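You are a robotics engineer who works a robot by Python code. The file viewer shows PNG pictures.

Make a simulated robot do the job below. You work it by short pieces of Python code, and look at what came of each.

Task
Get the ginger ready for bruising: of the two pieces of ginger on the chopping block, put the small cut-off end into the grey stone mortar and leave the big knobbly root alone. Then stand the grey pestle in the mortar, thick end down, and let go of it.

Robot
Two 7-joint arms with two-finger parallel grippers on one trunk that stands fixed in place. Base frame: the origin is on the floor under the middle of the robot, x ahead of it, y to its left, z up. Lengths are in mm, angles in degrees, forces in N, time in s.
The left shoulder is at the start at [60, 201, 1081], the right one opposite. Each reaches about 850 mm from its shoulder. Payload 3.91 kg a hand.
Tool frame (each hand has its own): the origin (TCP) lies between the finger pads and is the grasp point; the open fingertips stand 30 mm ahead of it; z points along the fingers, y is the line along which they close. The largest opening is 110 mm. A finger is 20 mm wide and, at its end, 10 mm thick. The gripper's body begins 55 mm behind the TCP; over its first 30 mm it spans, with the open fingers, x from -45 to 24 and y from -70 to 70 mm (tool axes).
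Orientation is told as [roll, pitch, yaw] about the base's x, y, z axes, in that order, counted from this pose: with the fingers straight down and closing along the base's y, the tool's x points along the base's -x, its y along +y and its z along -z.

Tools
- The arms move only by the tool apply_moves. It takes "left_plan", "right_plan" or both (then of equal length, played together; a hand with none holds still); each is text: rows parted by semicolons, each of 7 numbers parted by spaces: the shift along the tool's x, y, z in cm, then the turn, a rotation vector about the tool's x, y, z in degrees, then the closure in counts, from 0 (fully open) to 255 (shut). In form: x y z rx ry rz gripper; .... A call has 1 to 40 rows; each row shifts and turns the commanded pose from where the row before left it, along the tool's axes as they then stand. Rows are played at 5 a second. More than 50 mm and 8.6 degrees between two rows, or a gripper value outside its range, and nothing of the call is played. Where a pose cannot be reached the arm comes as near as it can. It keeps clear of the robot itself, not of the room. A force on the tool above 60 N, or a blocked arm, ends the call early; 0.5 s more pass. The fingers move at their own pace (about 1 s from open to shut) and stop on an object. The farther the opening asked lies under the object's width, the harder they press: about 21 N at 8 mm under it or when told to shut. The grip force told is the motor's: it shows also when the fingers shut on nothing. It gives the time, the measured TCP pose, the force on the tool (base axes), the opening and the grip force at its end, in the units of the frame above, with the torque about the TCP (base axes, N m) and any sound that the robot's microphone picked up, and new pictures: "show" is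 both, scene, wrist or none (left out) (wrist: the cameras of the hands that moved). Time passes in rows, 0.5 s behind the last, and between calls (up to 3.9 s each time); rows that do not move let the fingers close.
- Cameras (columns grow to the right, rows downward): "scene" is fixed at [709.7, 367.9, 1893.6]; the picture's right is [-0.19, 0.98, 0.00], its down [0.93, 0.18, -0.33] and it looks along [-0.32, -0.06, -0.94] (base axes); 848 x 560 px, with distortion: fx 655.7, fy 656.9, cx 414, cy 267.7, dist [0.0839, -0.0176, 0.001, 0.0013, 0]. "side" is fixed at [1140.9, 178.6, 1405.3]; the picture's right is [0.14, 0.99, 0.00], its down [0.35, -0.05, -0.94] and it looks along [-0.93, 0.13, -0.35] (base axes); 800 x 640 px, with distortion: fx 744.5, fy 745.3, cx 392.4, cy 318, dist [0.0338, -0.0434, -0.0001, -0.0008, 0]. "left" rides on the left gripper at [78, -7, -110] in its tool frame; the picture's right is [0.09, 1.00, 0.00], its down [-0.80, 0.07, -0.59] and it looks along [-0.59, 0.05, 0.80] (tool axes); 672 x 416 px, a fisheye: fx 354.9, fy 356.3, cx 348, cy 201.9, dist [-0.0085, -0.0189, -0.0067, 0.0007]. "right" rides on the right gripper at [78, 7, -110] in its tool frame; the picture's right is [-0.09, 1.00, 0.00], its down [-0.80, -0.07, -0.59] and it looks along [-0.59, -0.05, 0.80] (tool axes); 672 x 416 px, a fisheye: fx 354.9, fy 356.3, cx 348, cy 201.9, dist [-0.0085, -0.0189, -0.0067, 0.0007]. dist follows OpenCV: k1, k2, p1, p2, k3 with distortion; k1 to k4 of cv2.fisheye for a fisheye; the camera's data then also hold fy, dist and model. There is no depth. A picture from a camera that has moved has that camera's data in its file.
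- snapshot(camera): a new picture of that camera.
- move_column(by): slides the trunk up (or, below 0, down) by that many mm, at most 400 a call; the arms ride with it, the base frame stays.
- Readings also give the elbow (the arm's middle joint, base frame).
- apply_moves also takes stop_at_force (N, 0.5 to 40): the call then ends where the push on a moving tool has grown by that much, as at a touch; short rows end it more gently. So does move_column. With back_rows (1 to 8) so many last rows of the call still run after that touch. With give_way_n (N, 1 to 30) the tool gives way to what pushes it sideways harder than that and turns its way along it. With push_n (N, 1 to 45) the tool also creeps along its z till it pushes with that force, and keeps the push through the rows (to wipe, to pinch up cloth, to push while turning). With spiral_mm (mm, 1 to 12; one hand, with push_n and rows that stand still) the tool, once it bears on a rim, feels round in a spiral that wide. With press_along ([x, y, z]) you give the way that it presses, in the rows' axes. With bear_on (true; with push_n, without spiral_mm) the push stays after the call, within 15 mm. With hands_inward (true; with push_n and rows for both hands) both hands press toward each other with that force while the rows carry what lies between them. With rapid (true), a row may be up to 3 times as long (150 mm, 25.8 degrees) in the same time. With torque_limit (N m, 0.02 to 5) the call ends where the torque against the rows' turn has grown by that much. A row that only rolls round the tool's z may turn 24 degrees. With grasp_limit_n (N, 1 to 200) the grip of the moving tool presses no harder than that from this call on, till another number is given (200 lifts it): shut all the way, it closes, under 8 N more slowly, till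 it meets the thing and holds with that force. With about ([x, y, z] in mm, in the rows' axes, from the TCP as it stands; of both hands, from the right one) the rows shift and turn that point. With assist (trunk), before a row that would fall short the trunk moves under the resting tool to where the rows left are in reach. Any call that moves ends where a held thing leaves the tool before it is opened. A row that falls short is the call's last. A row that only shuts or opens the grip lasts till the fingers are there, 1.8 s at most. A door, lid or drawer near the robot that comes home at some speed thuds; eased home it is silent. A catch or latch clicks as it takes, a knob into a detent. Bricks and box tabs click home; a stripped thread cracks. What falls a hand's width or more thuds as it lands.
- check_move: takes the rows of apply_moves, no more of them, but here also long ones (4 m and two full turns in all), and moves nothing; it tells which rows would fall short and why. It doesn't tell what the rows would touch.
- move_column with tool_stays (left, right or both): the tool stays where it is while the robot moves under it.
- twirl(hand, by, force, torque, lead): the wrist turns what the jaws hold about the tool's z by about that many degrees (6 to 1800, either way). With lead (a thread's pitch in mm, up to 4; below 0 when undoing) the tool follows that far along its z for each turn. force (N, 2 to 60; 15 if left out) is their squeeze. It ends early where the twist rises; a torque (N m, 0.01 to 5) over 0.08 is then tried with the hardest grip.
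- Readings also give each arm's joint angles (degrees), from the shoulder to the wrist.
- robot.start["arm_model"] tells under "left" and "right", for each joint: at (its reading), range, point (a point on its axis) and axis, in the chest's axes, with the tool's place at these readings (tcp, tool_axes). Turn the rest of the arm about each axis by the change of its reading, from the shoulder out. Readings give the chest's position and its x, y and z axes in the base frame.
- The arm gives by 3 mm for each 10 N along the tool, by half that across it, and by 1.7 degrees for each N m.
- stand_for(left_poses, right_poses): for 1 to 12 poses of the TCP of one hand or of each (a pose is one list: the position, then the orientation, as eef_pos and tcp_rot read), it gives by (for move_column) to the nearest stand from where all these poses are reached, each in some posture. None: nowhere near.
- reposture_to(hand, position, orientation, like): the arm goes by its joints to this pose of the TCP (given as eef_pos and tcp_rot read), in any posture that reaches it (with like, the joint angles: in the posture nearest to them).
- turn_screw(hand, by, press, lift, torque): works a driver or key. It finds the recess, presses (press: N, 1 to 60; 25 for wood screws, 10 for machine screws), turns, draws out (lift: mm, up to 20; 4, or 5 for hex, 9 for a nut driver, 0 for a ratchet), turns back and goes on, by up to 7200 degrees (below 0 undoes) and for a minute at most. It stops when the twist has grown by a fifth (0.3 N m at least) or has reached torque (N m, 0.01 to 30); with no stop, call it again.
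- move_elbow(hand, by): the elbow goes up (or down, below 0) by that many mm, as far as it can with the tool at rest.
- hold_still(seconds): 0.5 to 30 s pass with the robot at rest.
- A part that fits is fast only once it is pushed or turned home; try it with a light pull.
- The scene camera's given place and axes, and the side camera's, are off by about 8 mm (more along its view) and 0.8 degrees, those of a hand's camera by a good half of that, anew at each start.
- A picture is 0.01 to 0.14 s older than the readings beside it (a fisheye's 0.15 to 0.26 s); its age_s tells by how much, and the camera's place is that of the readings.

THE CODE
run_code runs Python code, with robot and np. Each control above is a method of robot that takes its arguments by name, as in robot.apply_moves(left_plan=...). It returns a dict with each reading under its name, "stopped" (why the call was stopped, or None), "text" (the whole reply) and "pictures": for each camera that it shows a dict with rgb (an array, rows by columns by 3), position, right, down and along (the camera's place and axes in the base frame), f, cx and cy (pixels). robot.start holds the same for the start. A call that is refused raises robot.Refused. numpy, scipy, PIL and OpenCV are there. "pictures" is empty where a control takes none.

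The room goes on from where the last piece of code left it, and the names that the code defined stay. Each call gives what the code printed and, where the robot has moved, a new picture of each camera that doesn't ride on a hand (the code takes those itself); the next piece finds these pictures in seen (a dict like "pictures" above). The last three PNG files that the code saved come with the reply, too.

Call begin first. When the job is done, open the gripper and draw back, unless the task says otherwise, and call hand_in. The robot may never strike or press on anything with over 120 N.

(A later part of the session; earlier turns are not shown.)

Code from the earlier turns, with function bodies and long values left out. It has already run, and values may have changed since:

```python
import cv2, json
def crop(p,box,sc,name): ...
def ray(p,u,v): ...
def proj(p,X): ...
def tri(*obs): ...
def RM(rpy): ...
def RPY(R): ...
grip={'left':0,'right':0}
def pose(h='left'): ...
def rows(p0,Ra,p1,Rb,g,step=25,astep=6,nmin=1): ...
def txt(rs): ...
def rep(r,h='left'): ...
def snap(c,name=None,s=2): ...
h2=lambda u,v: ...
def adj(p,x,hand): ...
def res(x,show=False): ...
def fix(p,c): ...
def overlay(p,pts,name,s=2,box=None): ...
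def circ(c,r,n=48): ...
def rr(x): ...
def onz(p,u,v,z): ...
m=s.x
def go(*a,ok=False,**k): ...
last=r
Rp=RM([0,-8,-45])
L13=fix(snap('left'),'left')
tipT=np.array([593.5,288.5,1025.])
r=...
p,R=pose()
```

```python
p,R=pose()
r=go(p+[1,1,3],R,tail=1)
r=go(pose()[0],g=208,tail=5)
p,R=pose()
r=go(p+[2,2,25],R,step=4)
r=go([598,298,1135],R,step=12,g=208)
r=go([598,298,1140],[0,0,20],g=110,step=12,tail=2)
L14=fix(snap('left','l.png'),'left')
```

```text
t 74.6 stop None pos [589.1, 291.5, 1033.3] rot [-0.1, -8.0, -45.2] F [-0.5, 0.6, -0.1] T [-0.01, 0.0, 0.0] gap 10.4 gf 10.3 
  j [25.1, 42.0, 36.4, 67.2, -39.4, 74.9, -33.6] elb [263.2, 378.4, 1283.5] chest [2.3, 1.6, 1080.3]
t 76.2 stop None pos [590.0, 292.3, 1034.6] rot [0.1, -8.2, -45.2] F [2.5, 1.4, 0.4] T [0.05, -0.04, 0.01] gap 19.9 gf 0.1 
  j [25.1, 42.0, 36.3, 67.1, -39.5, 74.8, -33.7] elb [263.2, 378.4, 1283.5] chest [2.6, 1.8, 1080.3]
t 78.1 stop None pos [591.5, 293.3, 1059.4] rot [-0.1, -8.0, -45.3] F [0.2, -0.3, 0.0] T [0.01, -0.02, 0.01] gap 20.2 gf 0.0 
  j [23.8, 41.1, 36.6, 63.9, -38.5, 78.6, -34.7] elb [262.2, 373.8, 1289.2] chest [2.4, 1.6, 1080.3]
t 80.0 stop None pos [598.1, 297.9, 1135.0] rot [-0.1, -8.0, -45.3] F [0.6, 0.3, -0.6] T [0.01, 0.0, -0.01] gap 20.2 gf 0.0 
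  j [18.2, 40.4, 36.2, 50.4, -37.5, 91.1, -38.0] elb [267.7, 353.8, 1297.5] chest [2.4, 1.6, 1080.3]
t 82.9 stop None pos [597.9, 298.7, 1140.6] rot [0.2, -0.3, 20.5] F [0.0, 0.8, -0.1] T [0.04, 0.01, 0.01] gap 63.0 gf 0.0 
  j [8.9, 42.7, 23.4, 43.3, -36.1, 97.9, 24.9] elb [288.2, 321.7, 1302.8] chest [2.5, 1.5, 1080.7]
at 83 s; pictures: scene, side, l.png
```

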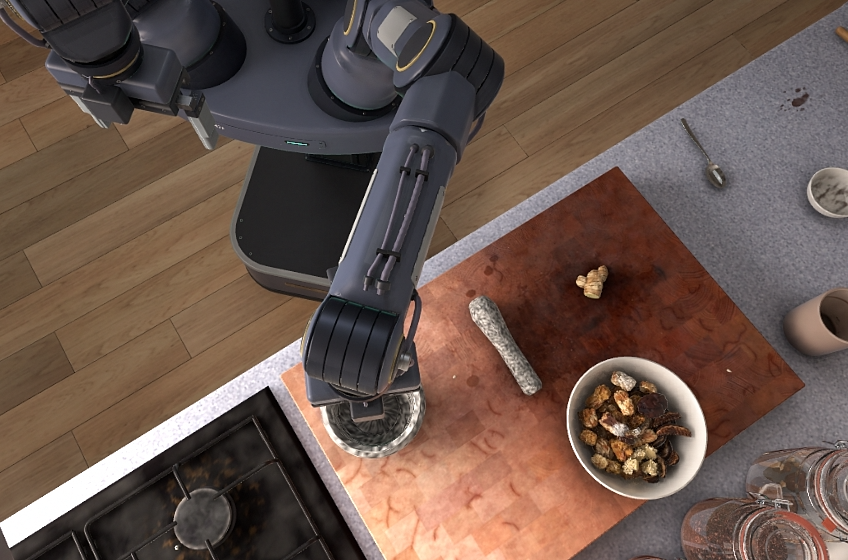

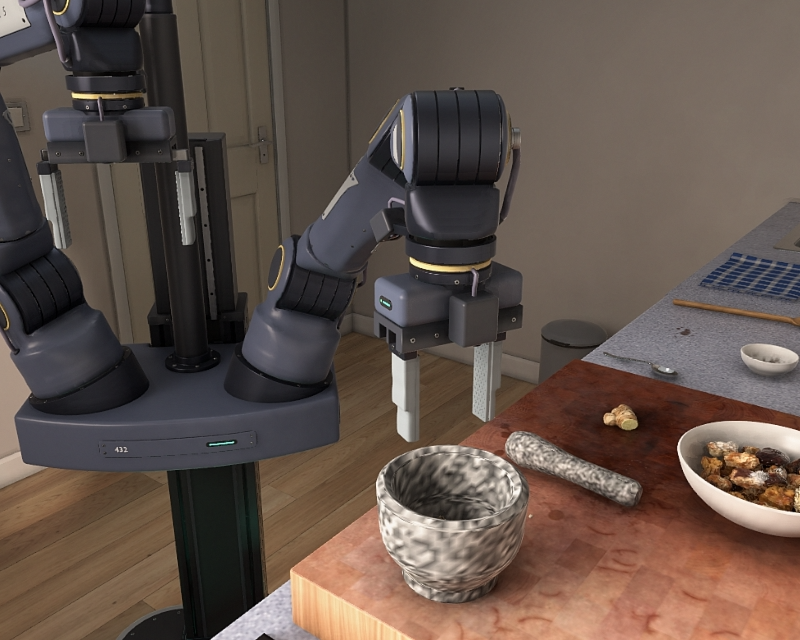

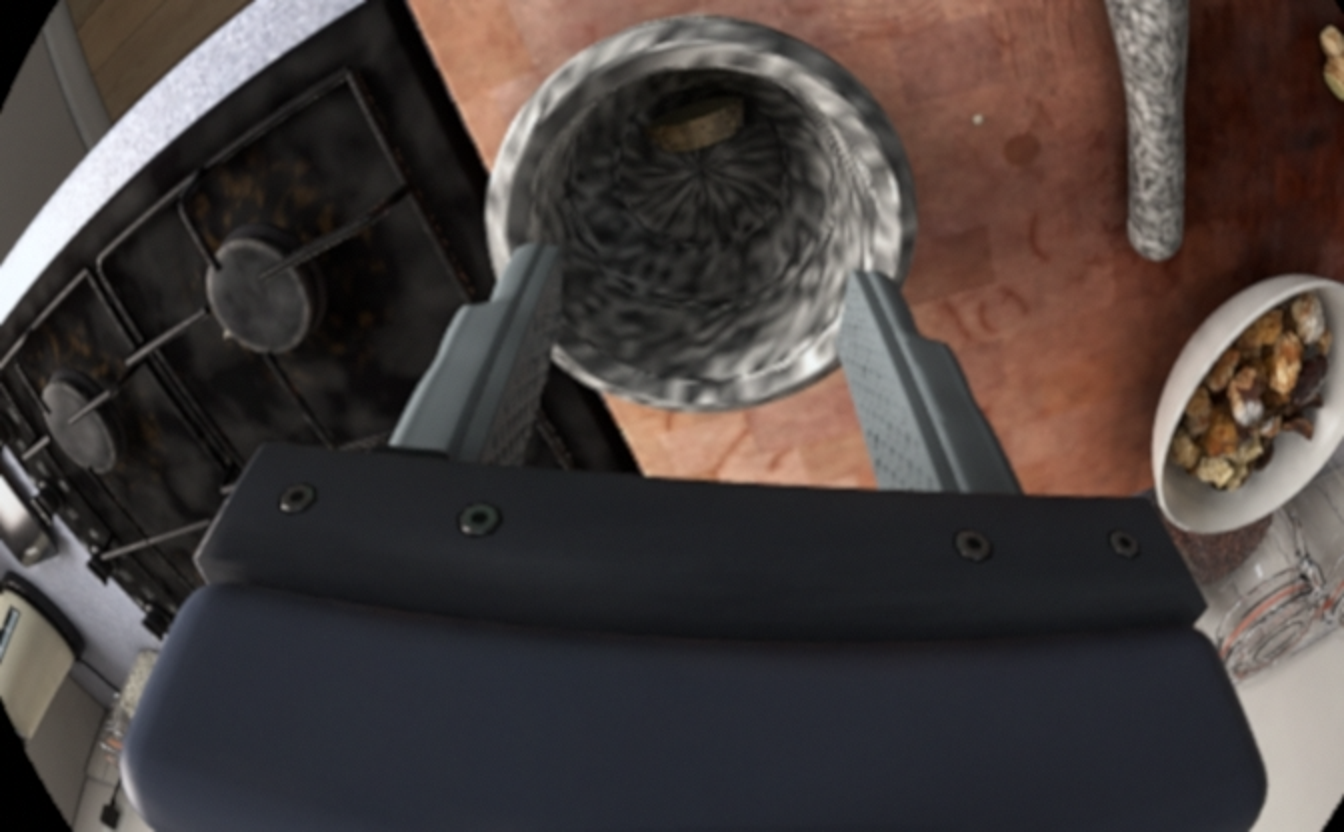

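```python
print('slice in mortar',onz(L14,*h2(698,124),1008).round(1),'centre',onz(L14,*h2(703,178),995.5).round(1))
yaw=42.7;d=np.array([np.cos(np.radians(yaw)),np.sin(np.radians(yaw)),0])
thick=np.array([426.3,406.8,989.5])
G=thick+98*d;G[2]=986
Rq=RM([0,20,yaw]);print(G,Rq.round(2))
r=go([520,440,1140],[0,0,yaw],g=110,step=25)
r=go([495,470,1075],[0,0,yaw],g=110,step=20,tail=2)
L15=fix(snap('left'),'left')
overlay(L15,[[thick+s*d-[0,0,s*.04] for s in range(0,160,10)]],'l.png');
print(robot.stand_for(left_poses=[[*(G-17*Rq[:,2]),0,20,yaw],[455,432,1090,0,-46,yaw],[635,327,1180,0,-46,yaw],[635,327,1100,0,-46,yaw]])['text'])
```

```text
slice in mortar [ 586.3  289.6 1008. ] centre [607.6 301.8 995.5]
[498.32163032 473.25964765 986.        ] [[-0.69 -0.68 -0.25]
 [-0.64  0.73 -0.23]
 [ 0.34  0.   -0.94]]
t 84.8 stop None pos [518.8, 439.1, 1138.4] rot [-0.5, -0.1, 42.4] F [-0.1, 0.0, 0.4] T [-0.03, 0.0, 0.02] gap 63.0 gf 0.1 
  j [27.3, 30.0, 20.8, 54.8, -29.7, 92.6, 30.4] elb [208.8, 372.7, 1328.6] chest [2.1, 1.9, 1080.3]
t 86.1 stop None pos [494.5, 471.6, 1075.7] rot [0.1, 0.0, 42.6] F [-0.4, -0.8, -0.3] T [0.01, -0.02, 0.03] gap 63.0 gf 0.0 
  j [34.2, 28.6, 18.9, 65.7, -28.5, 81.3, 27.6] elb [193.3, 391.4, 1329.9] chest [2.1, 1.8, 1080.3]
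by: 0.0
at 86 s; pictures: scene, side, l.png
```

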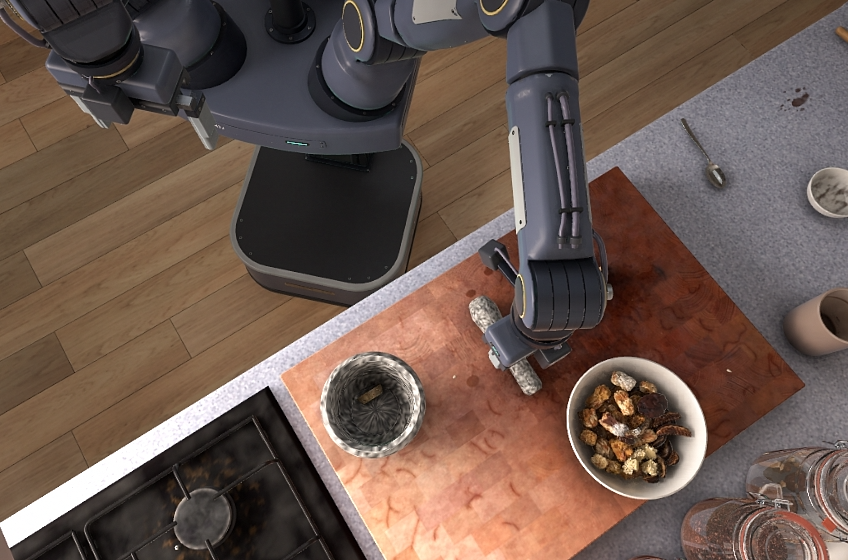

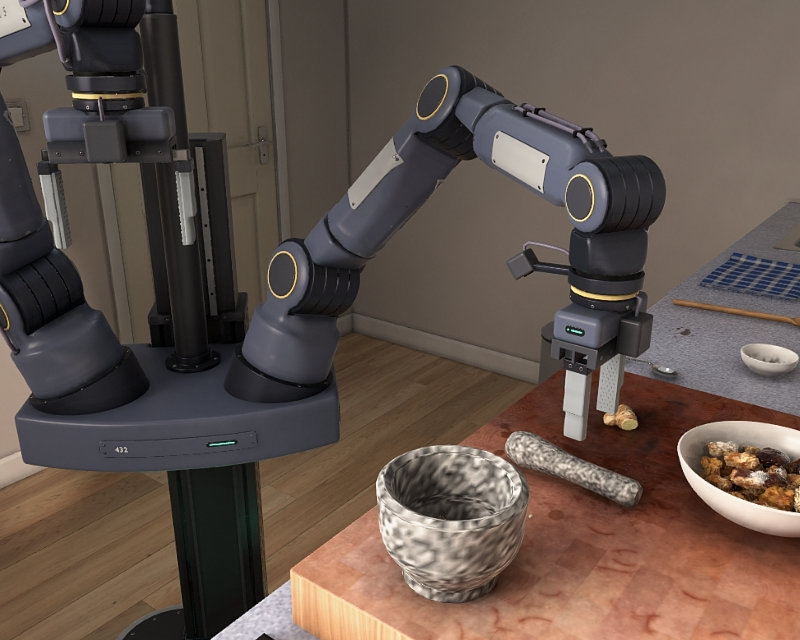

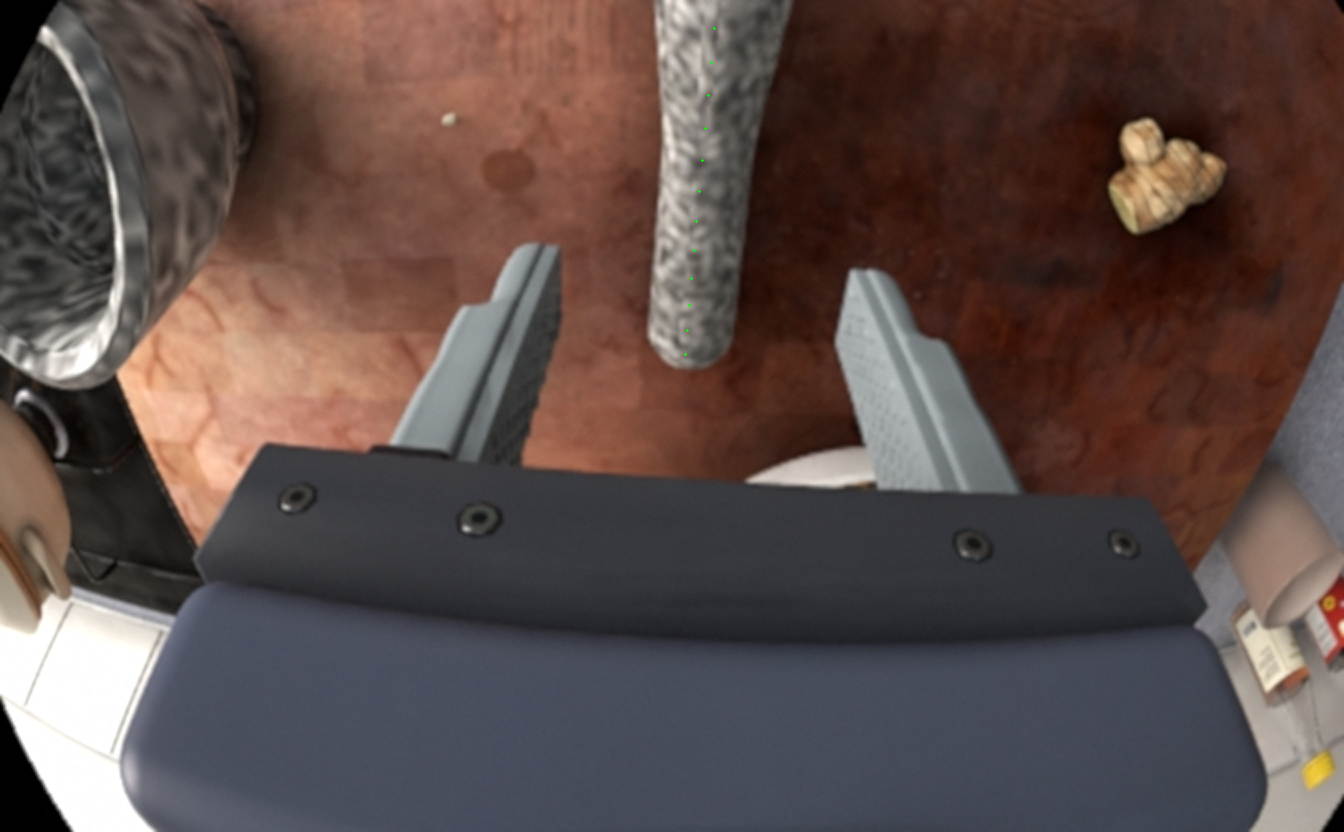

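```python
lat=np.array([-d[1],d[0],0])
G=thick+97*d+1.0*lat;G[2]=986
tcpG=G-17.5*Rq[:,2];print(tcpG,tcpG+30*Rq[:,2])
Rf=RM([0,-46,yaw])
way=[pose(),(tcpG-40*Rq[:,2],Rq),(tcpG,Rq),(np.array([455,432,1095.]),Rf),(np.array([455,432,1185.]),Rf),(np.array([635,327,1185.]),Rf),(np.array([635,327,1100.]),Rf)]
rs=[]
for (a,A),(b,B) in zip(way,way[1:]): rs+=rows(a,A,b,B,110,45,8)
print(len(rs),robot.check_move(left_plan=txt(rs))['text'])
r=go(tcpG-45*Rq[:,2],Rq,g=125,step=12,astep=4,tail=1)
r=go(tcpG-12*Rq[:,2],Rq,step=5,stop_at_force=3)
if not r['stopped']: r=go(tcpG,Rq,step=2,stop_at_force=3,tail=1)
L16=fix(snap('left','l.png'),'left')
```

```text
[ 501.30727898  477.37542725 1002.44462086] [493.76661112 470.41709923 974.25384224]
22 every row is in reach
t 88.1 stop None pos [512.5, 486.0, 1043.5] rot [0.1, 20.2, 43.0] F [0.1, -0.2, 1.0] T [-0.01, -0.02, 0.0] gap 55.8 gf 0.0 
  j [32.5, 49.2, 17.4, 34.3, -24.9, 108.5, 20.2] elb [275.1, 406.1, 1240.7] chest [3.5, 1.9, 1080.8]
t 90.0 stop None pos [504.2, 481.1, 1014.4] rot [-0.1, 19.9, 42.4] F [-0.2, -1.2, -0.4] T [-0.02, 0.0, -0.02] gap 55.8 gf 0.1 
  j [34.5, 47.6, 17.4, 42.9, -24.2, 101.6, 21.1] elb [264.8, 413.9, 1248.2] chest [3.4, 1.9, 1080.9]
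t 91.7 stop None pos [501.9, 477.7, 1003.6] rot [-0.2, 20.0, 43.0] F [-0.5, 0.0, -0.7] T [0.0, 0.01, 0.01] gap 55.8 gf 0.0 
  j [35.1, 47.1, 17.3, 45.8, -23.8, 99.2, 21.9] elb [265.4, 412.7, 1246.7] chest [3.4, 1.9, 1080.9]
at 92 s; pictures: scene, side, l.png
```

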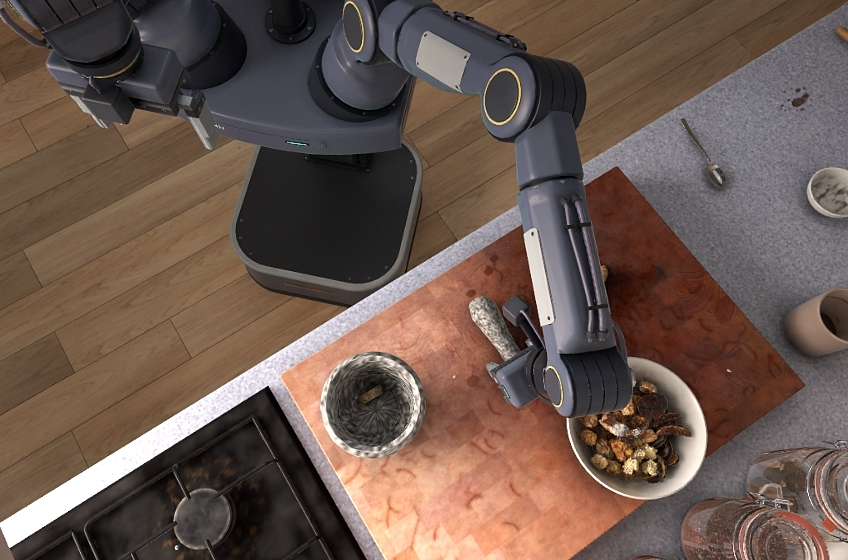

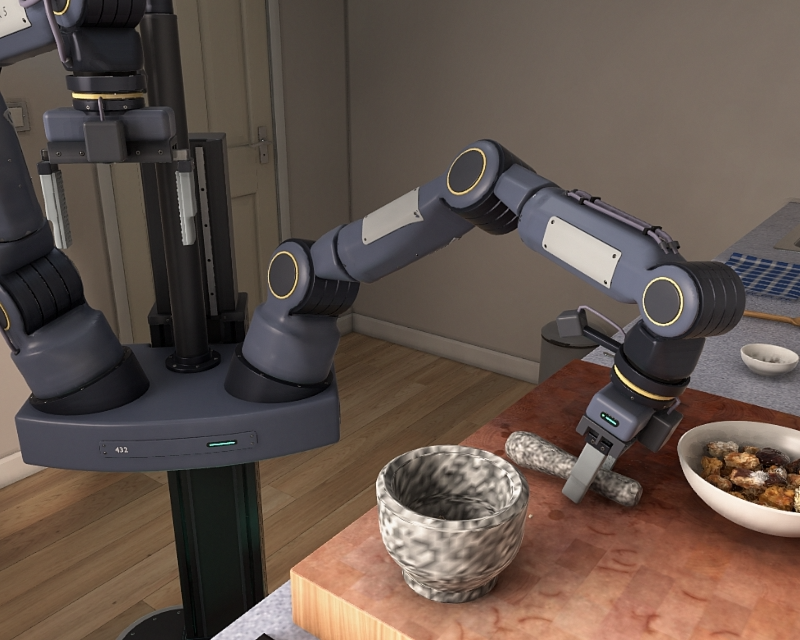

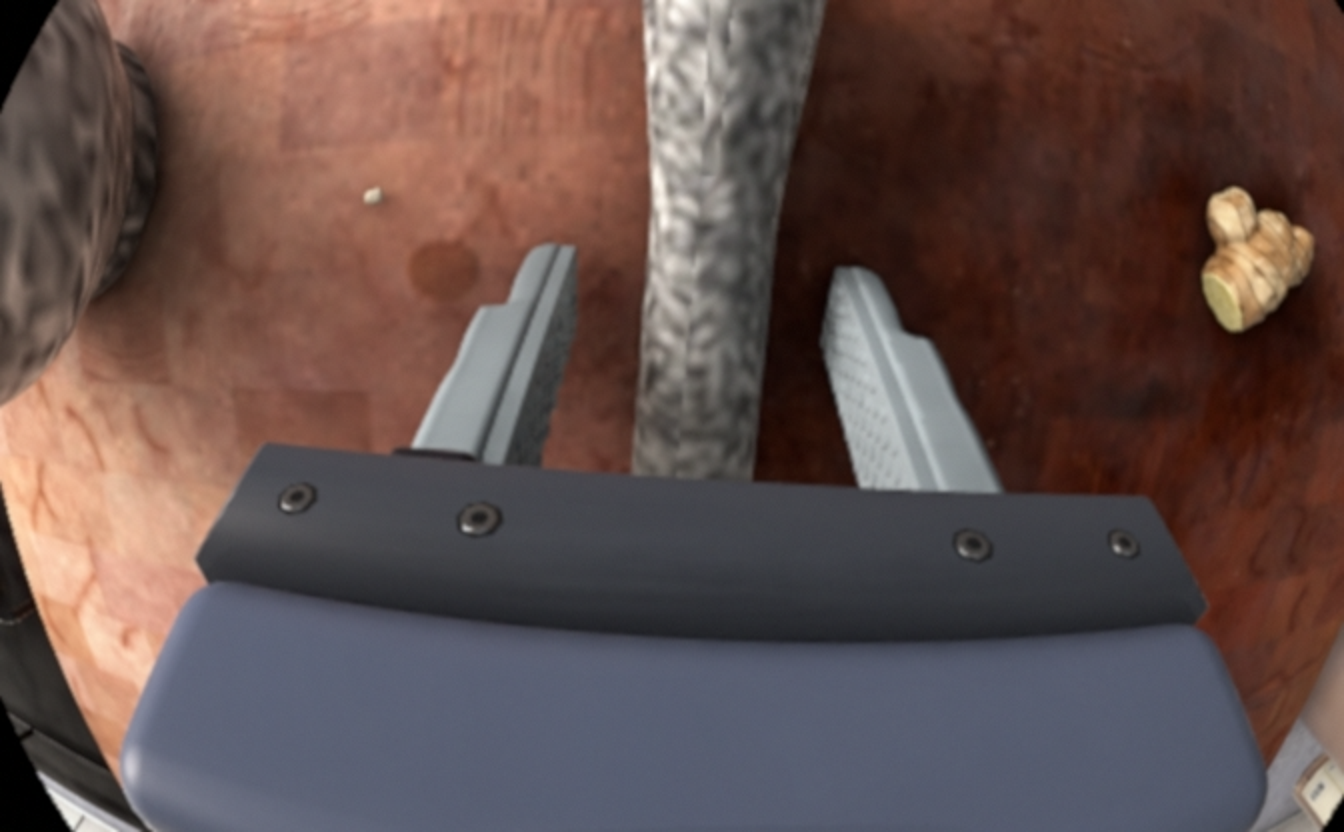

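```python
r=go(pose()[0]+[0,0,-0.8],g=255,tail=6,grasp_limit_n=200)
pg,Rgr=pose()
# pestle in the tool frame
ax0=d+np.array([0,0,-0.04]);ax0/=np.linalg.norm(ax0)
footT=Rgr.T@(thick+1.0*lat-pg);axT=Rgr.T@ax0;print(footT,axT)
footT[1]=0;axT[1]=0;axT/=np.linalg.norm(axT)
prof=[(0,11),(6,17),(22,20),(50,17),(75,14.5),(140,15),(153,10)]
def pestle_pts():
    p,R=pose();f=p+R@footT;a=R@axT;u=R[:,1];v=np.cross(a,u)
    return [[f+s*a+rad*(np.cos(t)*u+np.sin(t)*v) for t in np.linspace(0,2*np.pi,16,endpoint=False)] for s,rad in prof]
def pstate():
    p,R=pose();f=p+R@footT;a=R@axT
    print('foot',f.round(1),'lean',np.degrees(np.arccos(a[2])).round(1),'az',np.degrees(np.arctan2(a[1],a[0])).round(1));return f,a
def sideview(name,box=(440,340,720,560),s=4):
    q=fix(snap('side'),'side');return overlay(q,pestle_pts(),name,s,box)
sideview('a.png')
r=go(pg+[0,0,12],step=3,tail=3)
print([l for l in r['text'].split('\n') if 'left_mean' in l])
sideview('b.png');pstate()
snap('left','l.png');
```

```text
t 93.9 stop None pos [500.5, 477.5, 1002.9] rot [0.2, 20.0, 43.1] F [-1.2, 1.9, 1.1] T [-0.01, 0.06, -0.07] gap 26.5 gf 21.1 
  j [34.9, 47.2, 17.1, 46.1, -24.0, 99.1, 22.3] elb [261.4, 411.9, 1246.8] chest [3.3, 2.0, 1080.9]
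[ 9.17152349e+01 -8.98839951e-02  4.76415742e+01] [-0.95258876 -0.00591385 -0.30420335]
t 95.4 stop None pos [503.3, 477.8, 1013.5] rot [0.2, 19.8, 43.1] F [0.1, -0.1, -3.0] T [0.08, -0.12, -0.02] gap 26.4 gf 20.9 
  j [35.4, 47.0, 19.8, 44.9, -25.7, 100.8, 22.9] elb [263.7, 414.8, 1251.8] chest [2.1, 2.1, 1081.7]
['left_mean force: [0.42, -0.28, -2.69]']
foot [428.4 407.9 999.7] lean 92.1 az 43.0
at 95 s; pictures: scene, side, a.png, b.png, l.png
```

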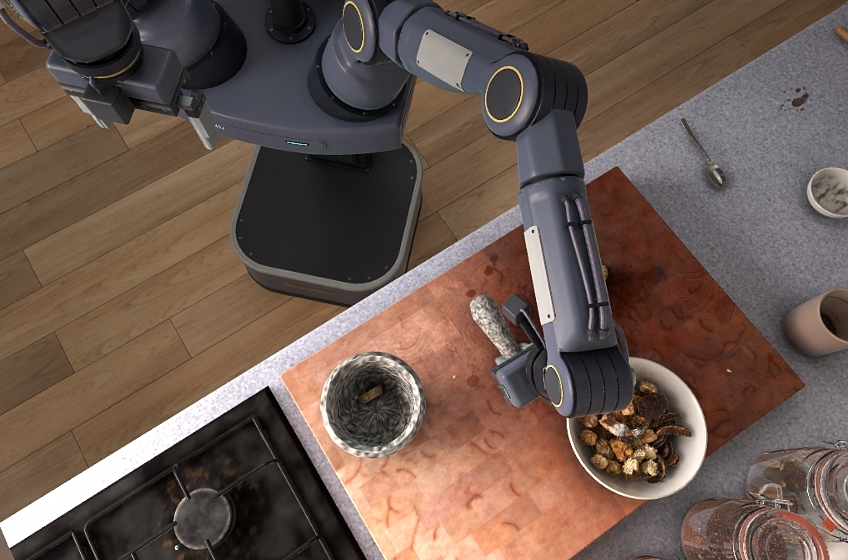

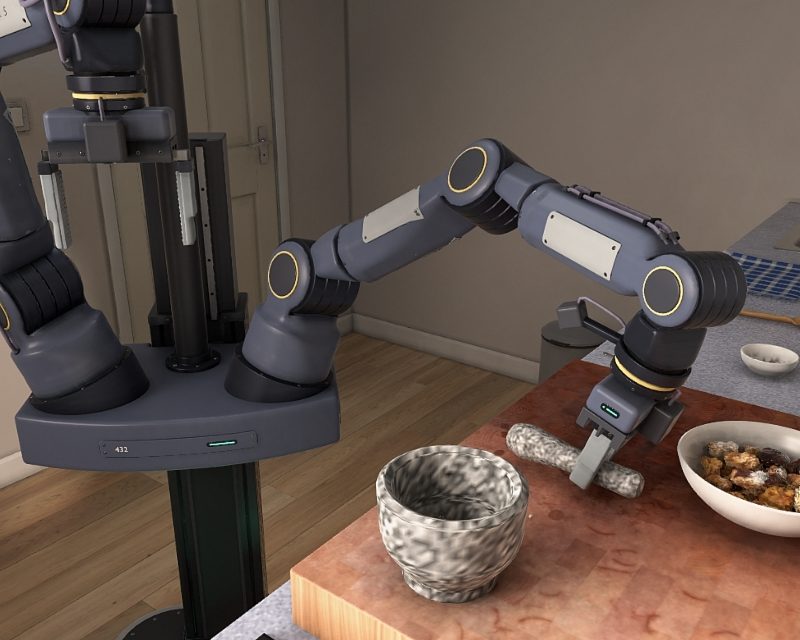

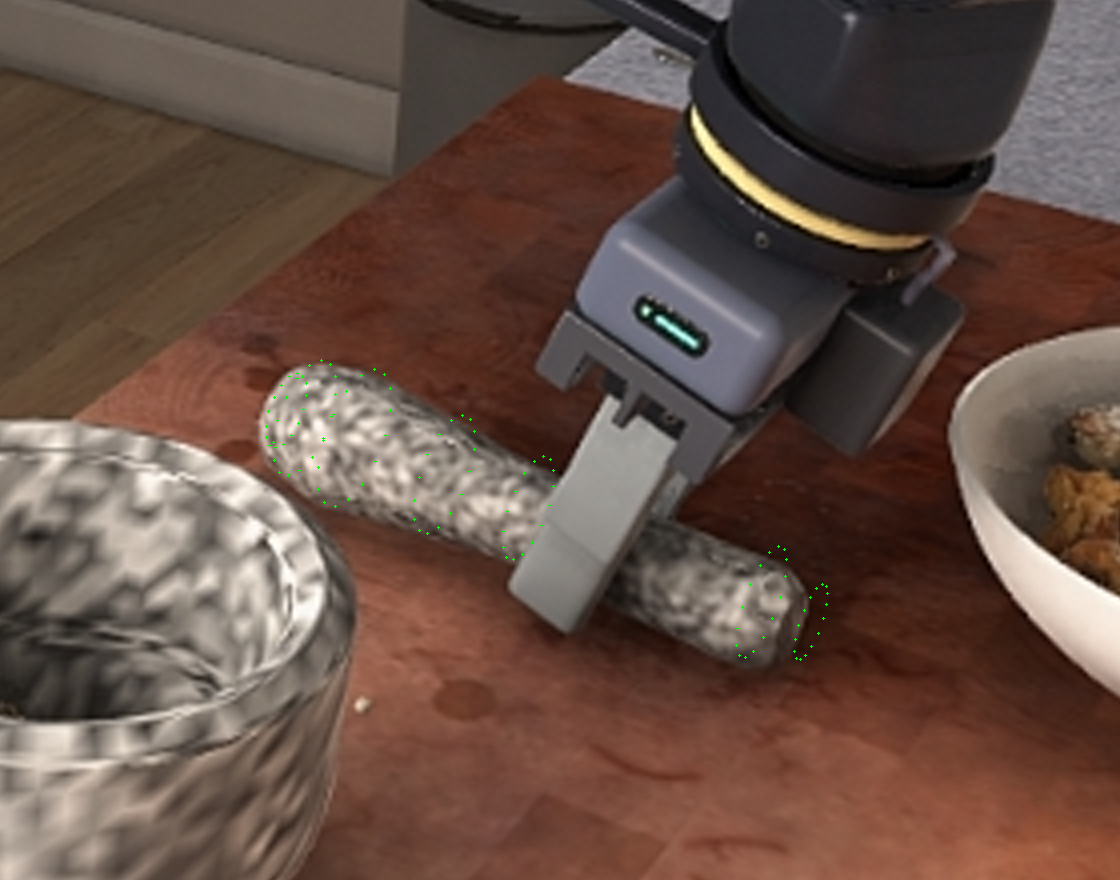

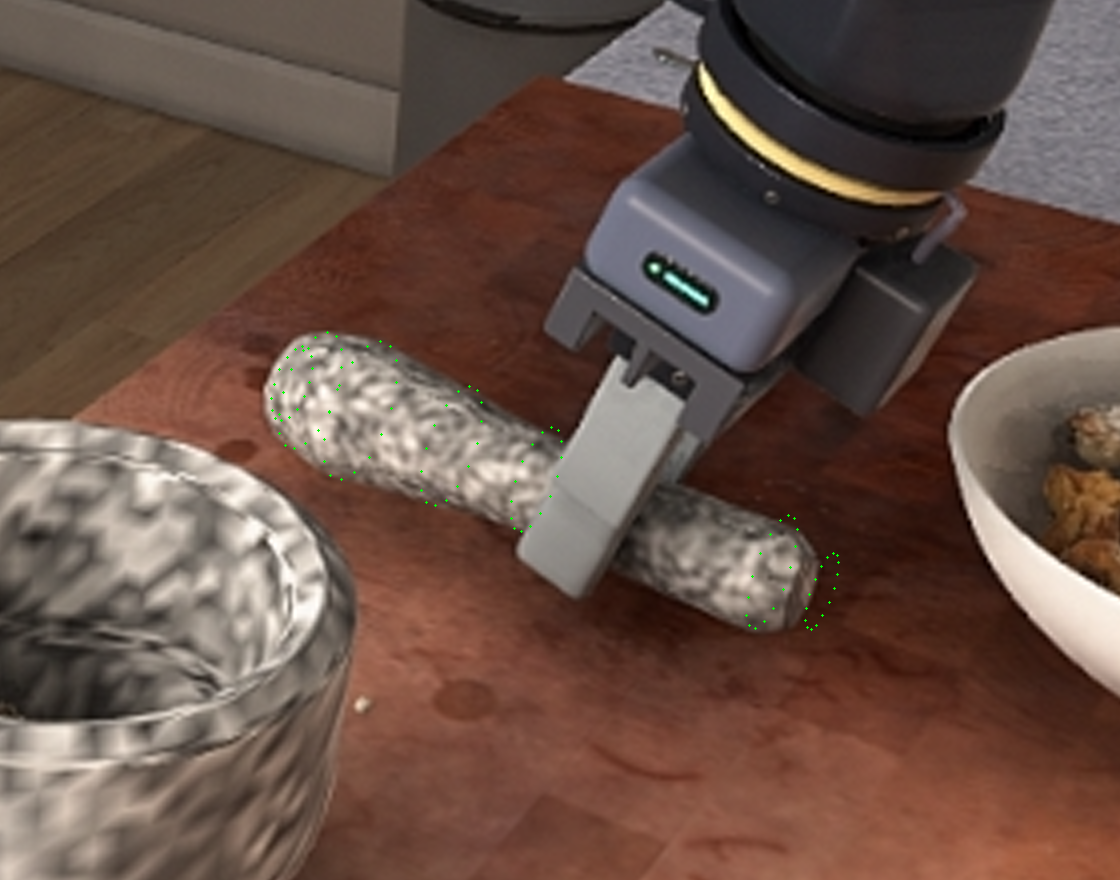

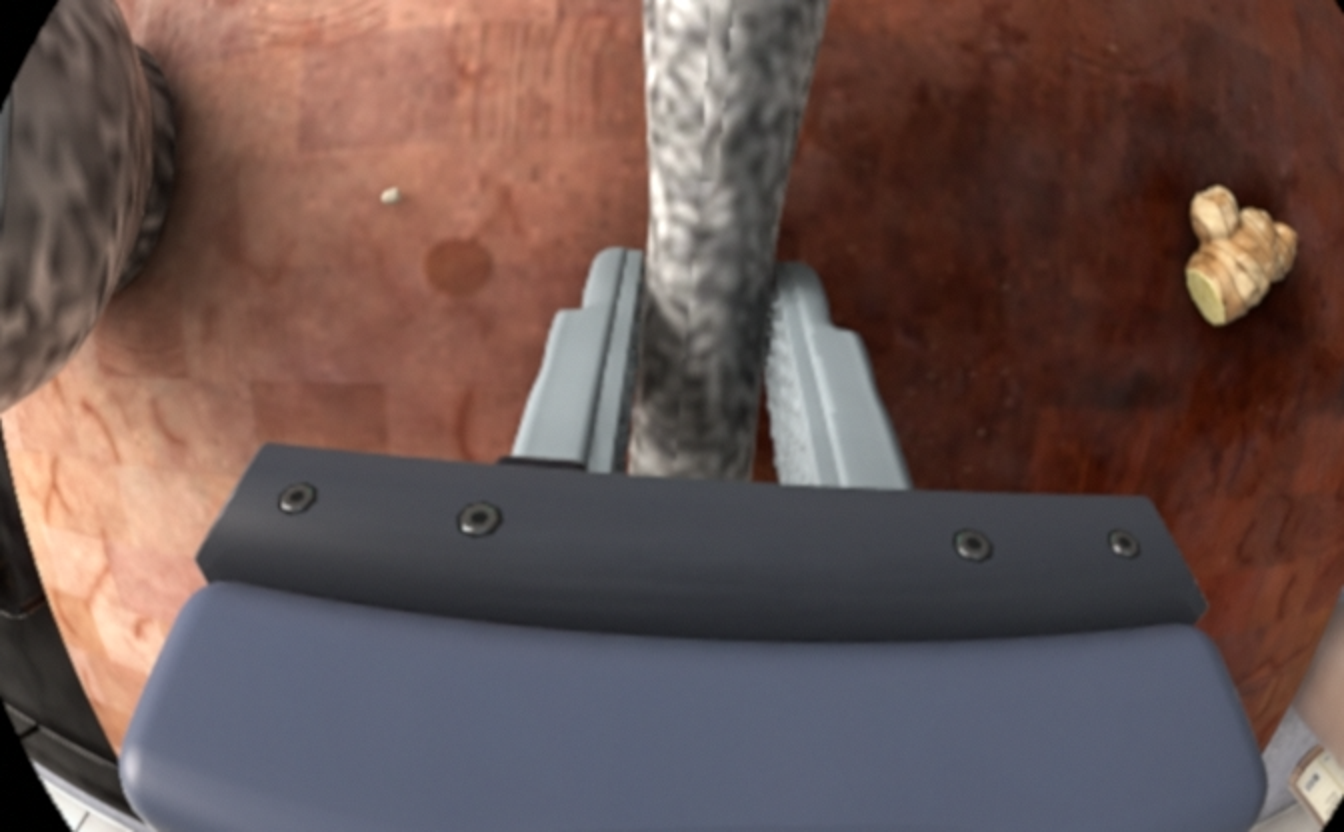

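```python
def pose_for(foot,lean,az):
    a=np.array([np.sin(np.radians(lean))*np.cos(np.radians(az)),np.sin(np.radians(lean))*np.sin(np.radians(az)),np.cos(np.radians(lean))])
    y=np.array([-np.sin(np.radians(az)),np.cos(np.radians(az)),0])
    W=np.stack([a,y,np.cross(a,y)],1);yT=np.array([0,1.,0]);T=np.stack([axT,yT,np.cross(axT,yT)],1)
    R=W@T.T;return np.array(foot)-R@footT,R,a
def path(ws,g=None,check=False,step=25,astep=6,tail=0,**kw):
    global last
    if g is None:g=grip['left']
    ws=[pose()]+list(ws);rs=[]
    for A,B in zip(ws,ws[1:]): rs+=rows(A[0],A[1],B[0],B[1],g,step,astep)
    rs+=[[0]*6+[g]]*tail
    if check: print(robot.check_move(left_plan=txt(rs))['text']);return
    r=robot.apply_moves(left_plan=txt(rs),**kw);last=r;grip['left']=g;rep(r)
    for l in r['text'].split('\n'):
        if 'left_mean' in l: print(l)
    return r
f,a=pstate();head=f+20*a+[0,0,4]
ws=[]
for k,ln in enumerate(np.linspace(89,20,24)):
    _,_,a=pose_for([0,0,0],ln,42.5)
    ws.append(pose_for(head+d*k*1.2-20*a,ln,42.5))
path(ws,check=True)
r=path(ws,tail=2)
pstate();sideview('a.png',(440,280,720,520));snap('left','l.png');
```

```text
foot [428.4 407.9 999.7] lean 92.1 az 43.0
every row is in reach
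t 100.8 stop None pos [470.2, 447.7, 1085.8] rot [-0.2, -52.0, 42.5] F [0.2, -0.5, -3.5] T [-0.04, 0.06, -0.01] gap 26.4 gf 21.2 
  j [25.3, 6.2, 10.2, 115.8, -97.6, 32.9, 97.7] elb [94.0, 331.6, 1392.5] chest [1.8, 0.2, 1080.3]
left_mean force: [-0.01, -0.5, -3.15]
foot [456.4 434.8 984.2] lean 20.3 az 42.7
at 101 s; pictures: scene, side, a.png, l.png
```

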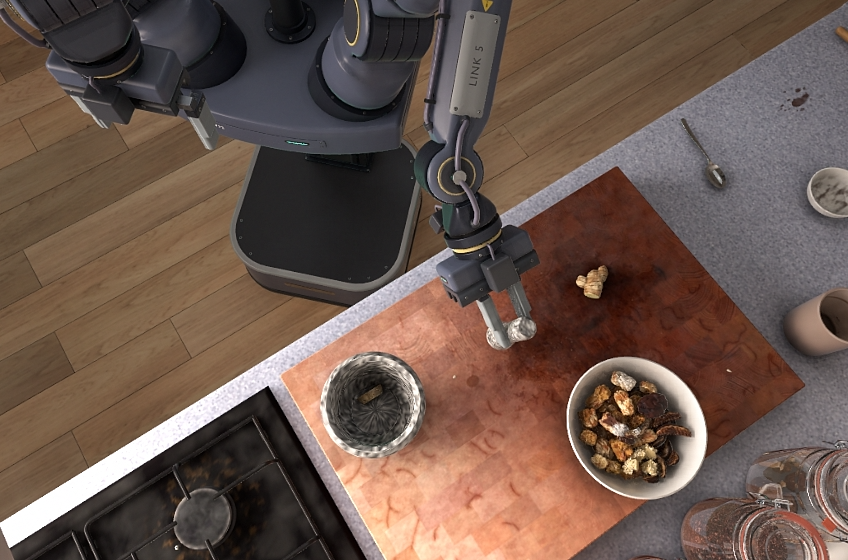

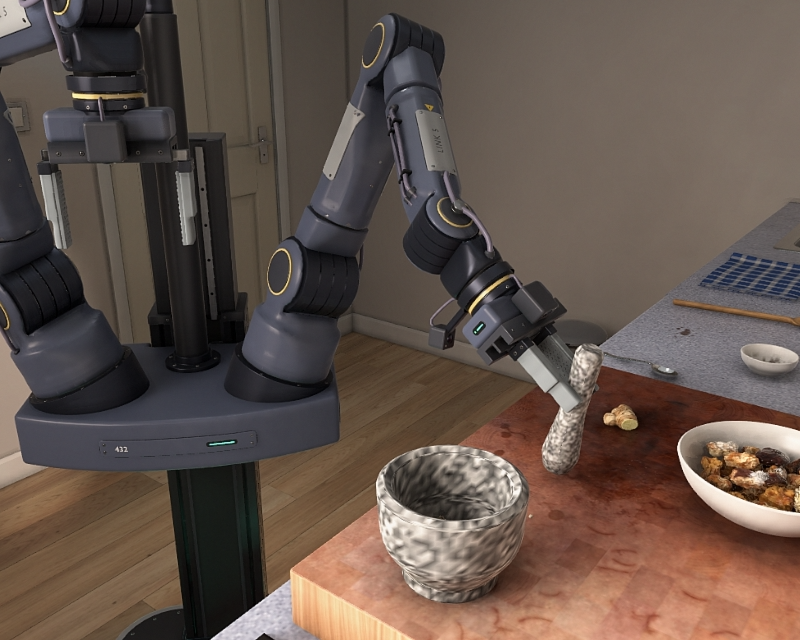

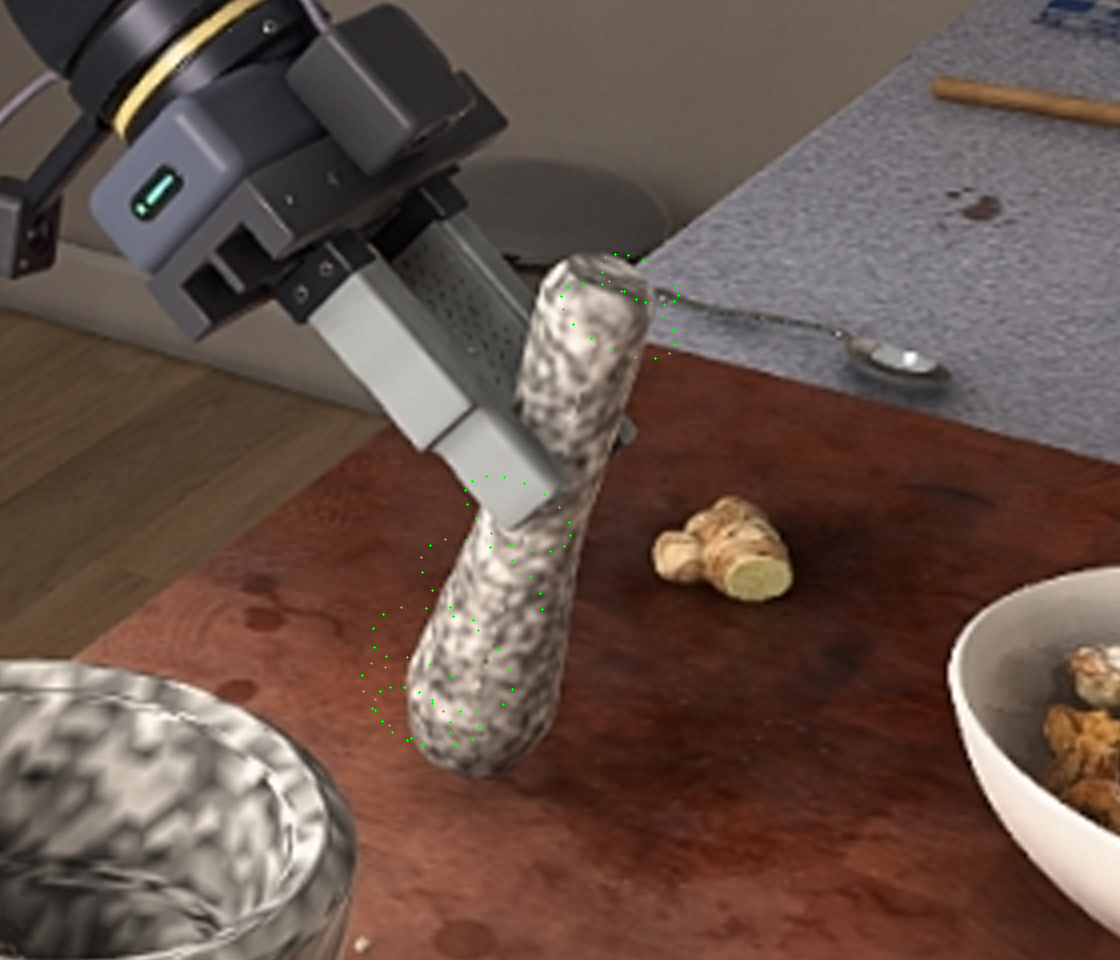

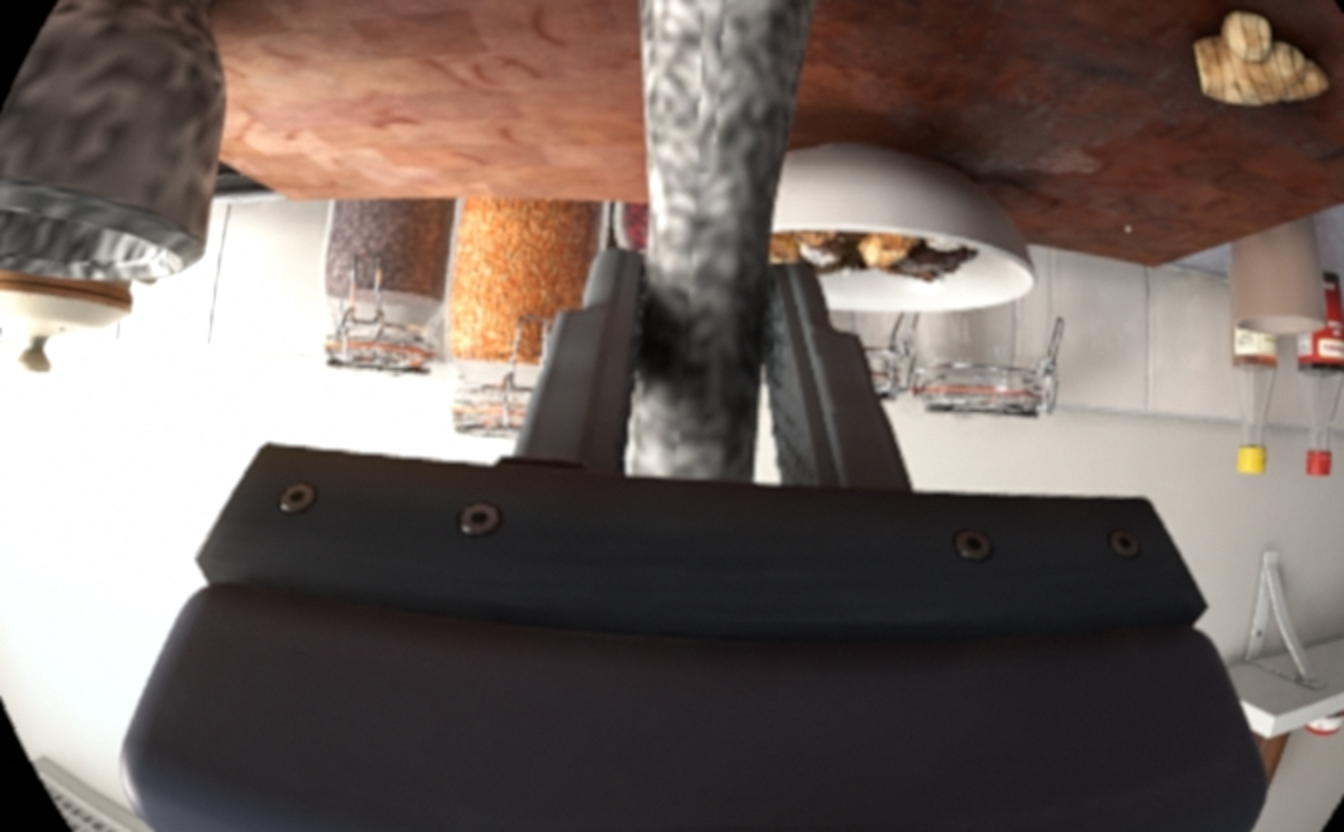

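```python
def inplane(q,u,v):
    p,R=pose();o,dd=ray(q,u,v);n=R[:,1];t=((p-o)@n)/(dd@n);return o+t*dd
def inT(X): p,R=pose();return R.T@(X-p)
q=fix(seen['side'],'side')
c4=lambda u,v:(440+(u+.5)/4-.5,280+(v+.5)/4-.5)
head=inplane(q,*c4(484,697));top=inplane(q,*c4(594,310))
a=(top-head)/np.linalg.norm(top-head);print(head,top,np.linalg.norm(top-head),np.degrees(np.arccos(a[2])),inT(head),inT(top))
w0=snap('left');s0=snap('side')
r=robot.hold_still(seconds=5);last=r;rep(r)
w1=snap('left');s1=snap('side')
def shift(A,B,box):
    g=lambda p:cv2.cvtColor(p['rgb'],cv2.COLOR_RGB2GRAY)[box[1]:box[3],box[0]:box[2]].astype(np.float32)
    M=np.eye(2,3,dtype=np.float32)
    cc,M=cv2.findTransformECC(g(A),g(B),M,cv2.MOTION_TRANSLATION);return round(cc,3),M[:,2].round(2)
print(shift(w0,w1,(330,20,385,130)),shift(s0,s1,(546,425,577,468)))
p,R=pose();axT=R.T@a;axT[1]=0;axT/=np.linalg.norm(axT);footT=inT(head)-20*axT;footT[1]=0
prof=[(0,6),(6,15),(20,20),(50,16.5),(75,13.5),(138,15),(148,11)]
pstate();print(footT,axT)
sideview('a.png',(440,280,720,520));
```

```text
[471.62457803 448.74229615 997.7882608 ] [ 487.1868782   463.2688182  1116.39463399] 120.50177090243203 10.175646223443822 [ 6.82740348e+01 -7.98386722e-14  5.55683203e+01] [-3.82950840e+01 -4.12164165e-14 -6.78454875e-01]
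t 105.8 stop None pos [470.2, 447.8, 1085.8] rot [-0.2, -52.0, 42.5] F [-0.3, -0.5, -2.9] T [-0.04, 0.01, -0.01] gap 26.4 gf 21.0 
  j [25.4, 6.2, 10.2, 115.8, -97.6, 32.9, 97.6] elb [94.0, 331.6, 1392.5] chest [1.8, 0.2, 1080.3]
(1.0, array([-0.01, -0.  ], dtype=float32)) (0.999, array([-0.03, -0.  ], dtype=float32))
foot [469.  446.4 978.1] lean 10.2 az 43.0
[86.00318886  0.         64.85076784] [-0.88437803  0.         -0.46677136]
at 106 s; pictures: scene, side, a.png
```

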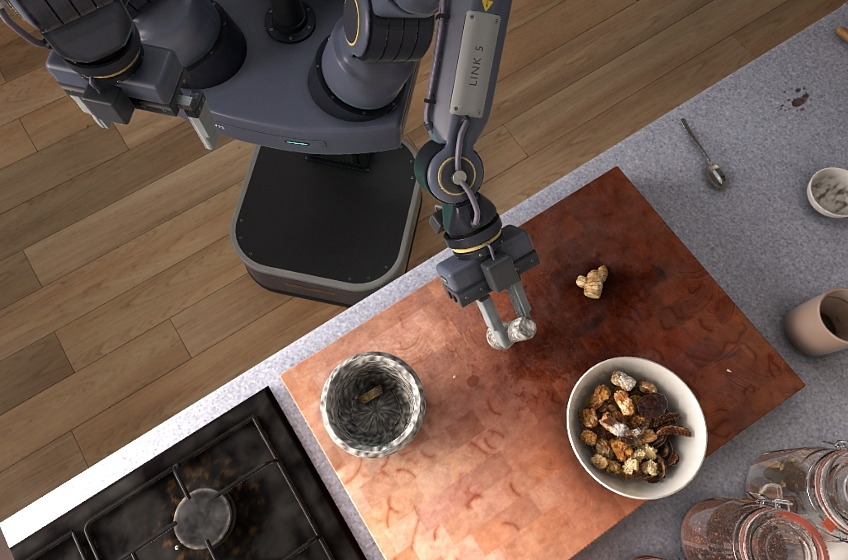

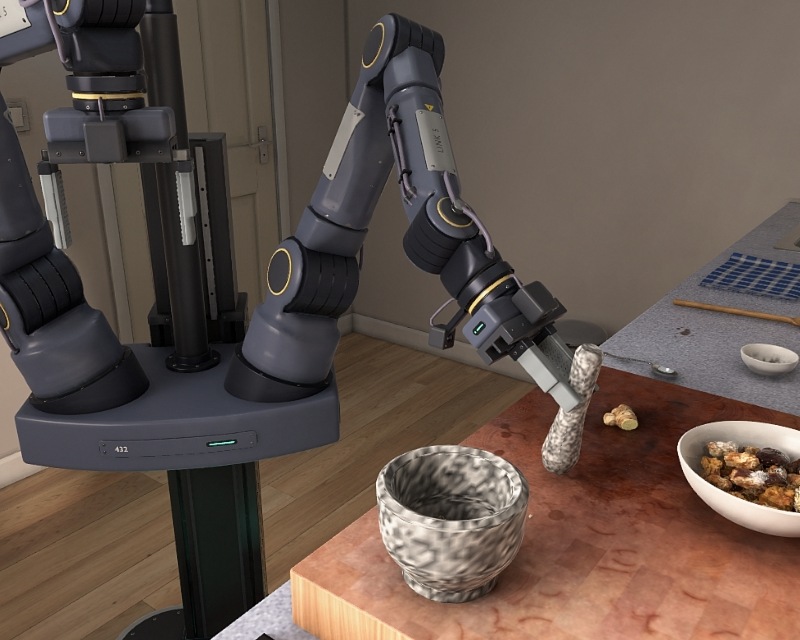

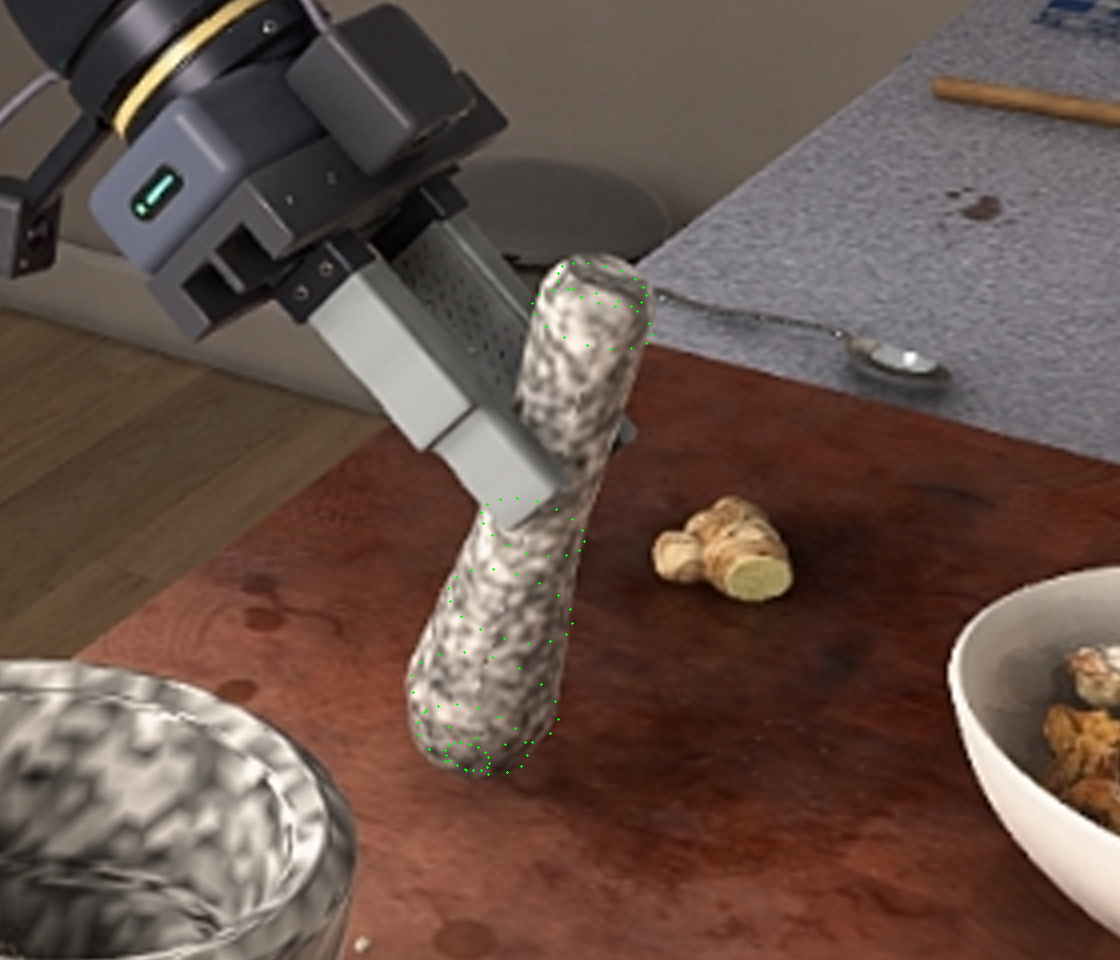

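```python
M=np.array([606,300.3,0]);az=36;e=np.array([np.cos(np.radians(az)),np.sin(np.radians(az)),0])
f,a=pstate()
r=path([pose_for([f[0]+10,f[1]-10,1080],11,41)],step=8)
assert not r['stopped']
r=path([pose_for(M+7*e+[0,0,1080],12,az)],step=8,tail=2)
pstate();sideview('a.png',(340,220,620,560),3);snap('left','l.png');print(shift(w0,snap('left'),(330,20,385,130)))
```

```text
foot [469.  446.4 978.1] lean 10.2 az 43.0
t 108.9 stop None pos [482.4, 439.7, 1187.8] rot [-0.1, -51.5, 41.4] F [-0.4, -0.3, -4.5] T [-0.01, 0.02, 0.02] gap 26.4 gf 21.3 
  j [21.4, -0.1, 13.6, 103.5, -68.8, 41.1, 66.6] elb [61.5, 317.4, 1399.4] chest [1.7, 0.1, 1080.3]
t 114.3 stop None pos [615.0, 304.2, 1187.6] rot [0.3, -49.9, 35.6] F [0.6, -0.1, -3.0] T [-0.01, 0.04, 0.02] gap 26.4 gf 21.1 
  j [6.6, 24.1, 22.9, 82.4, -76.7, 59.5, 73.5] elb [196.5, 319.9, 1364.0] chest [2.7, 0.3, 1081.1]
left_mean force: [-0.03, -0.04, -2.73]
foot [ 610.1  301.1 1080. ] lean 12.3 az 34.9
(0.993, array([-0.06, -0.01], dtype=float32))
at 114 s; pictures: scene, side, a.png, l.png
```

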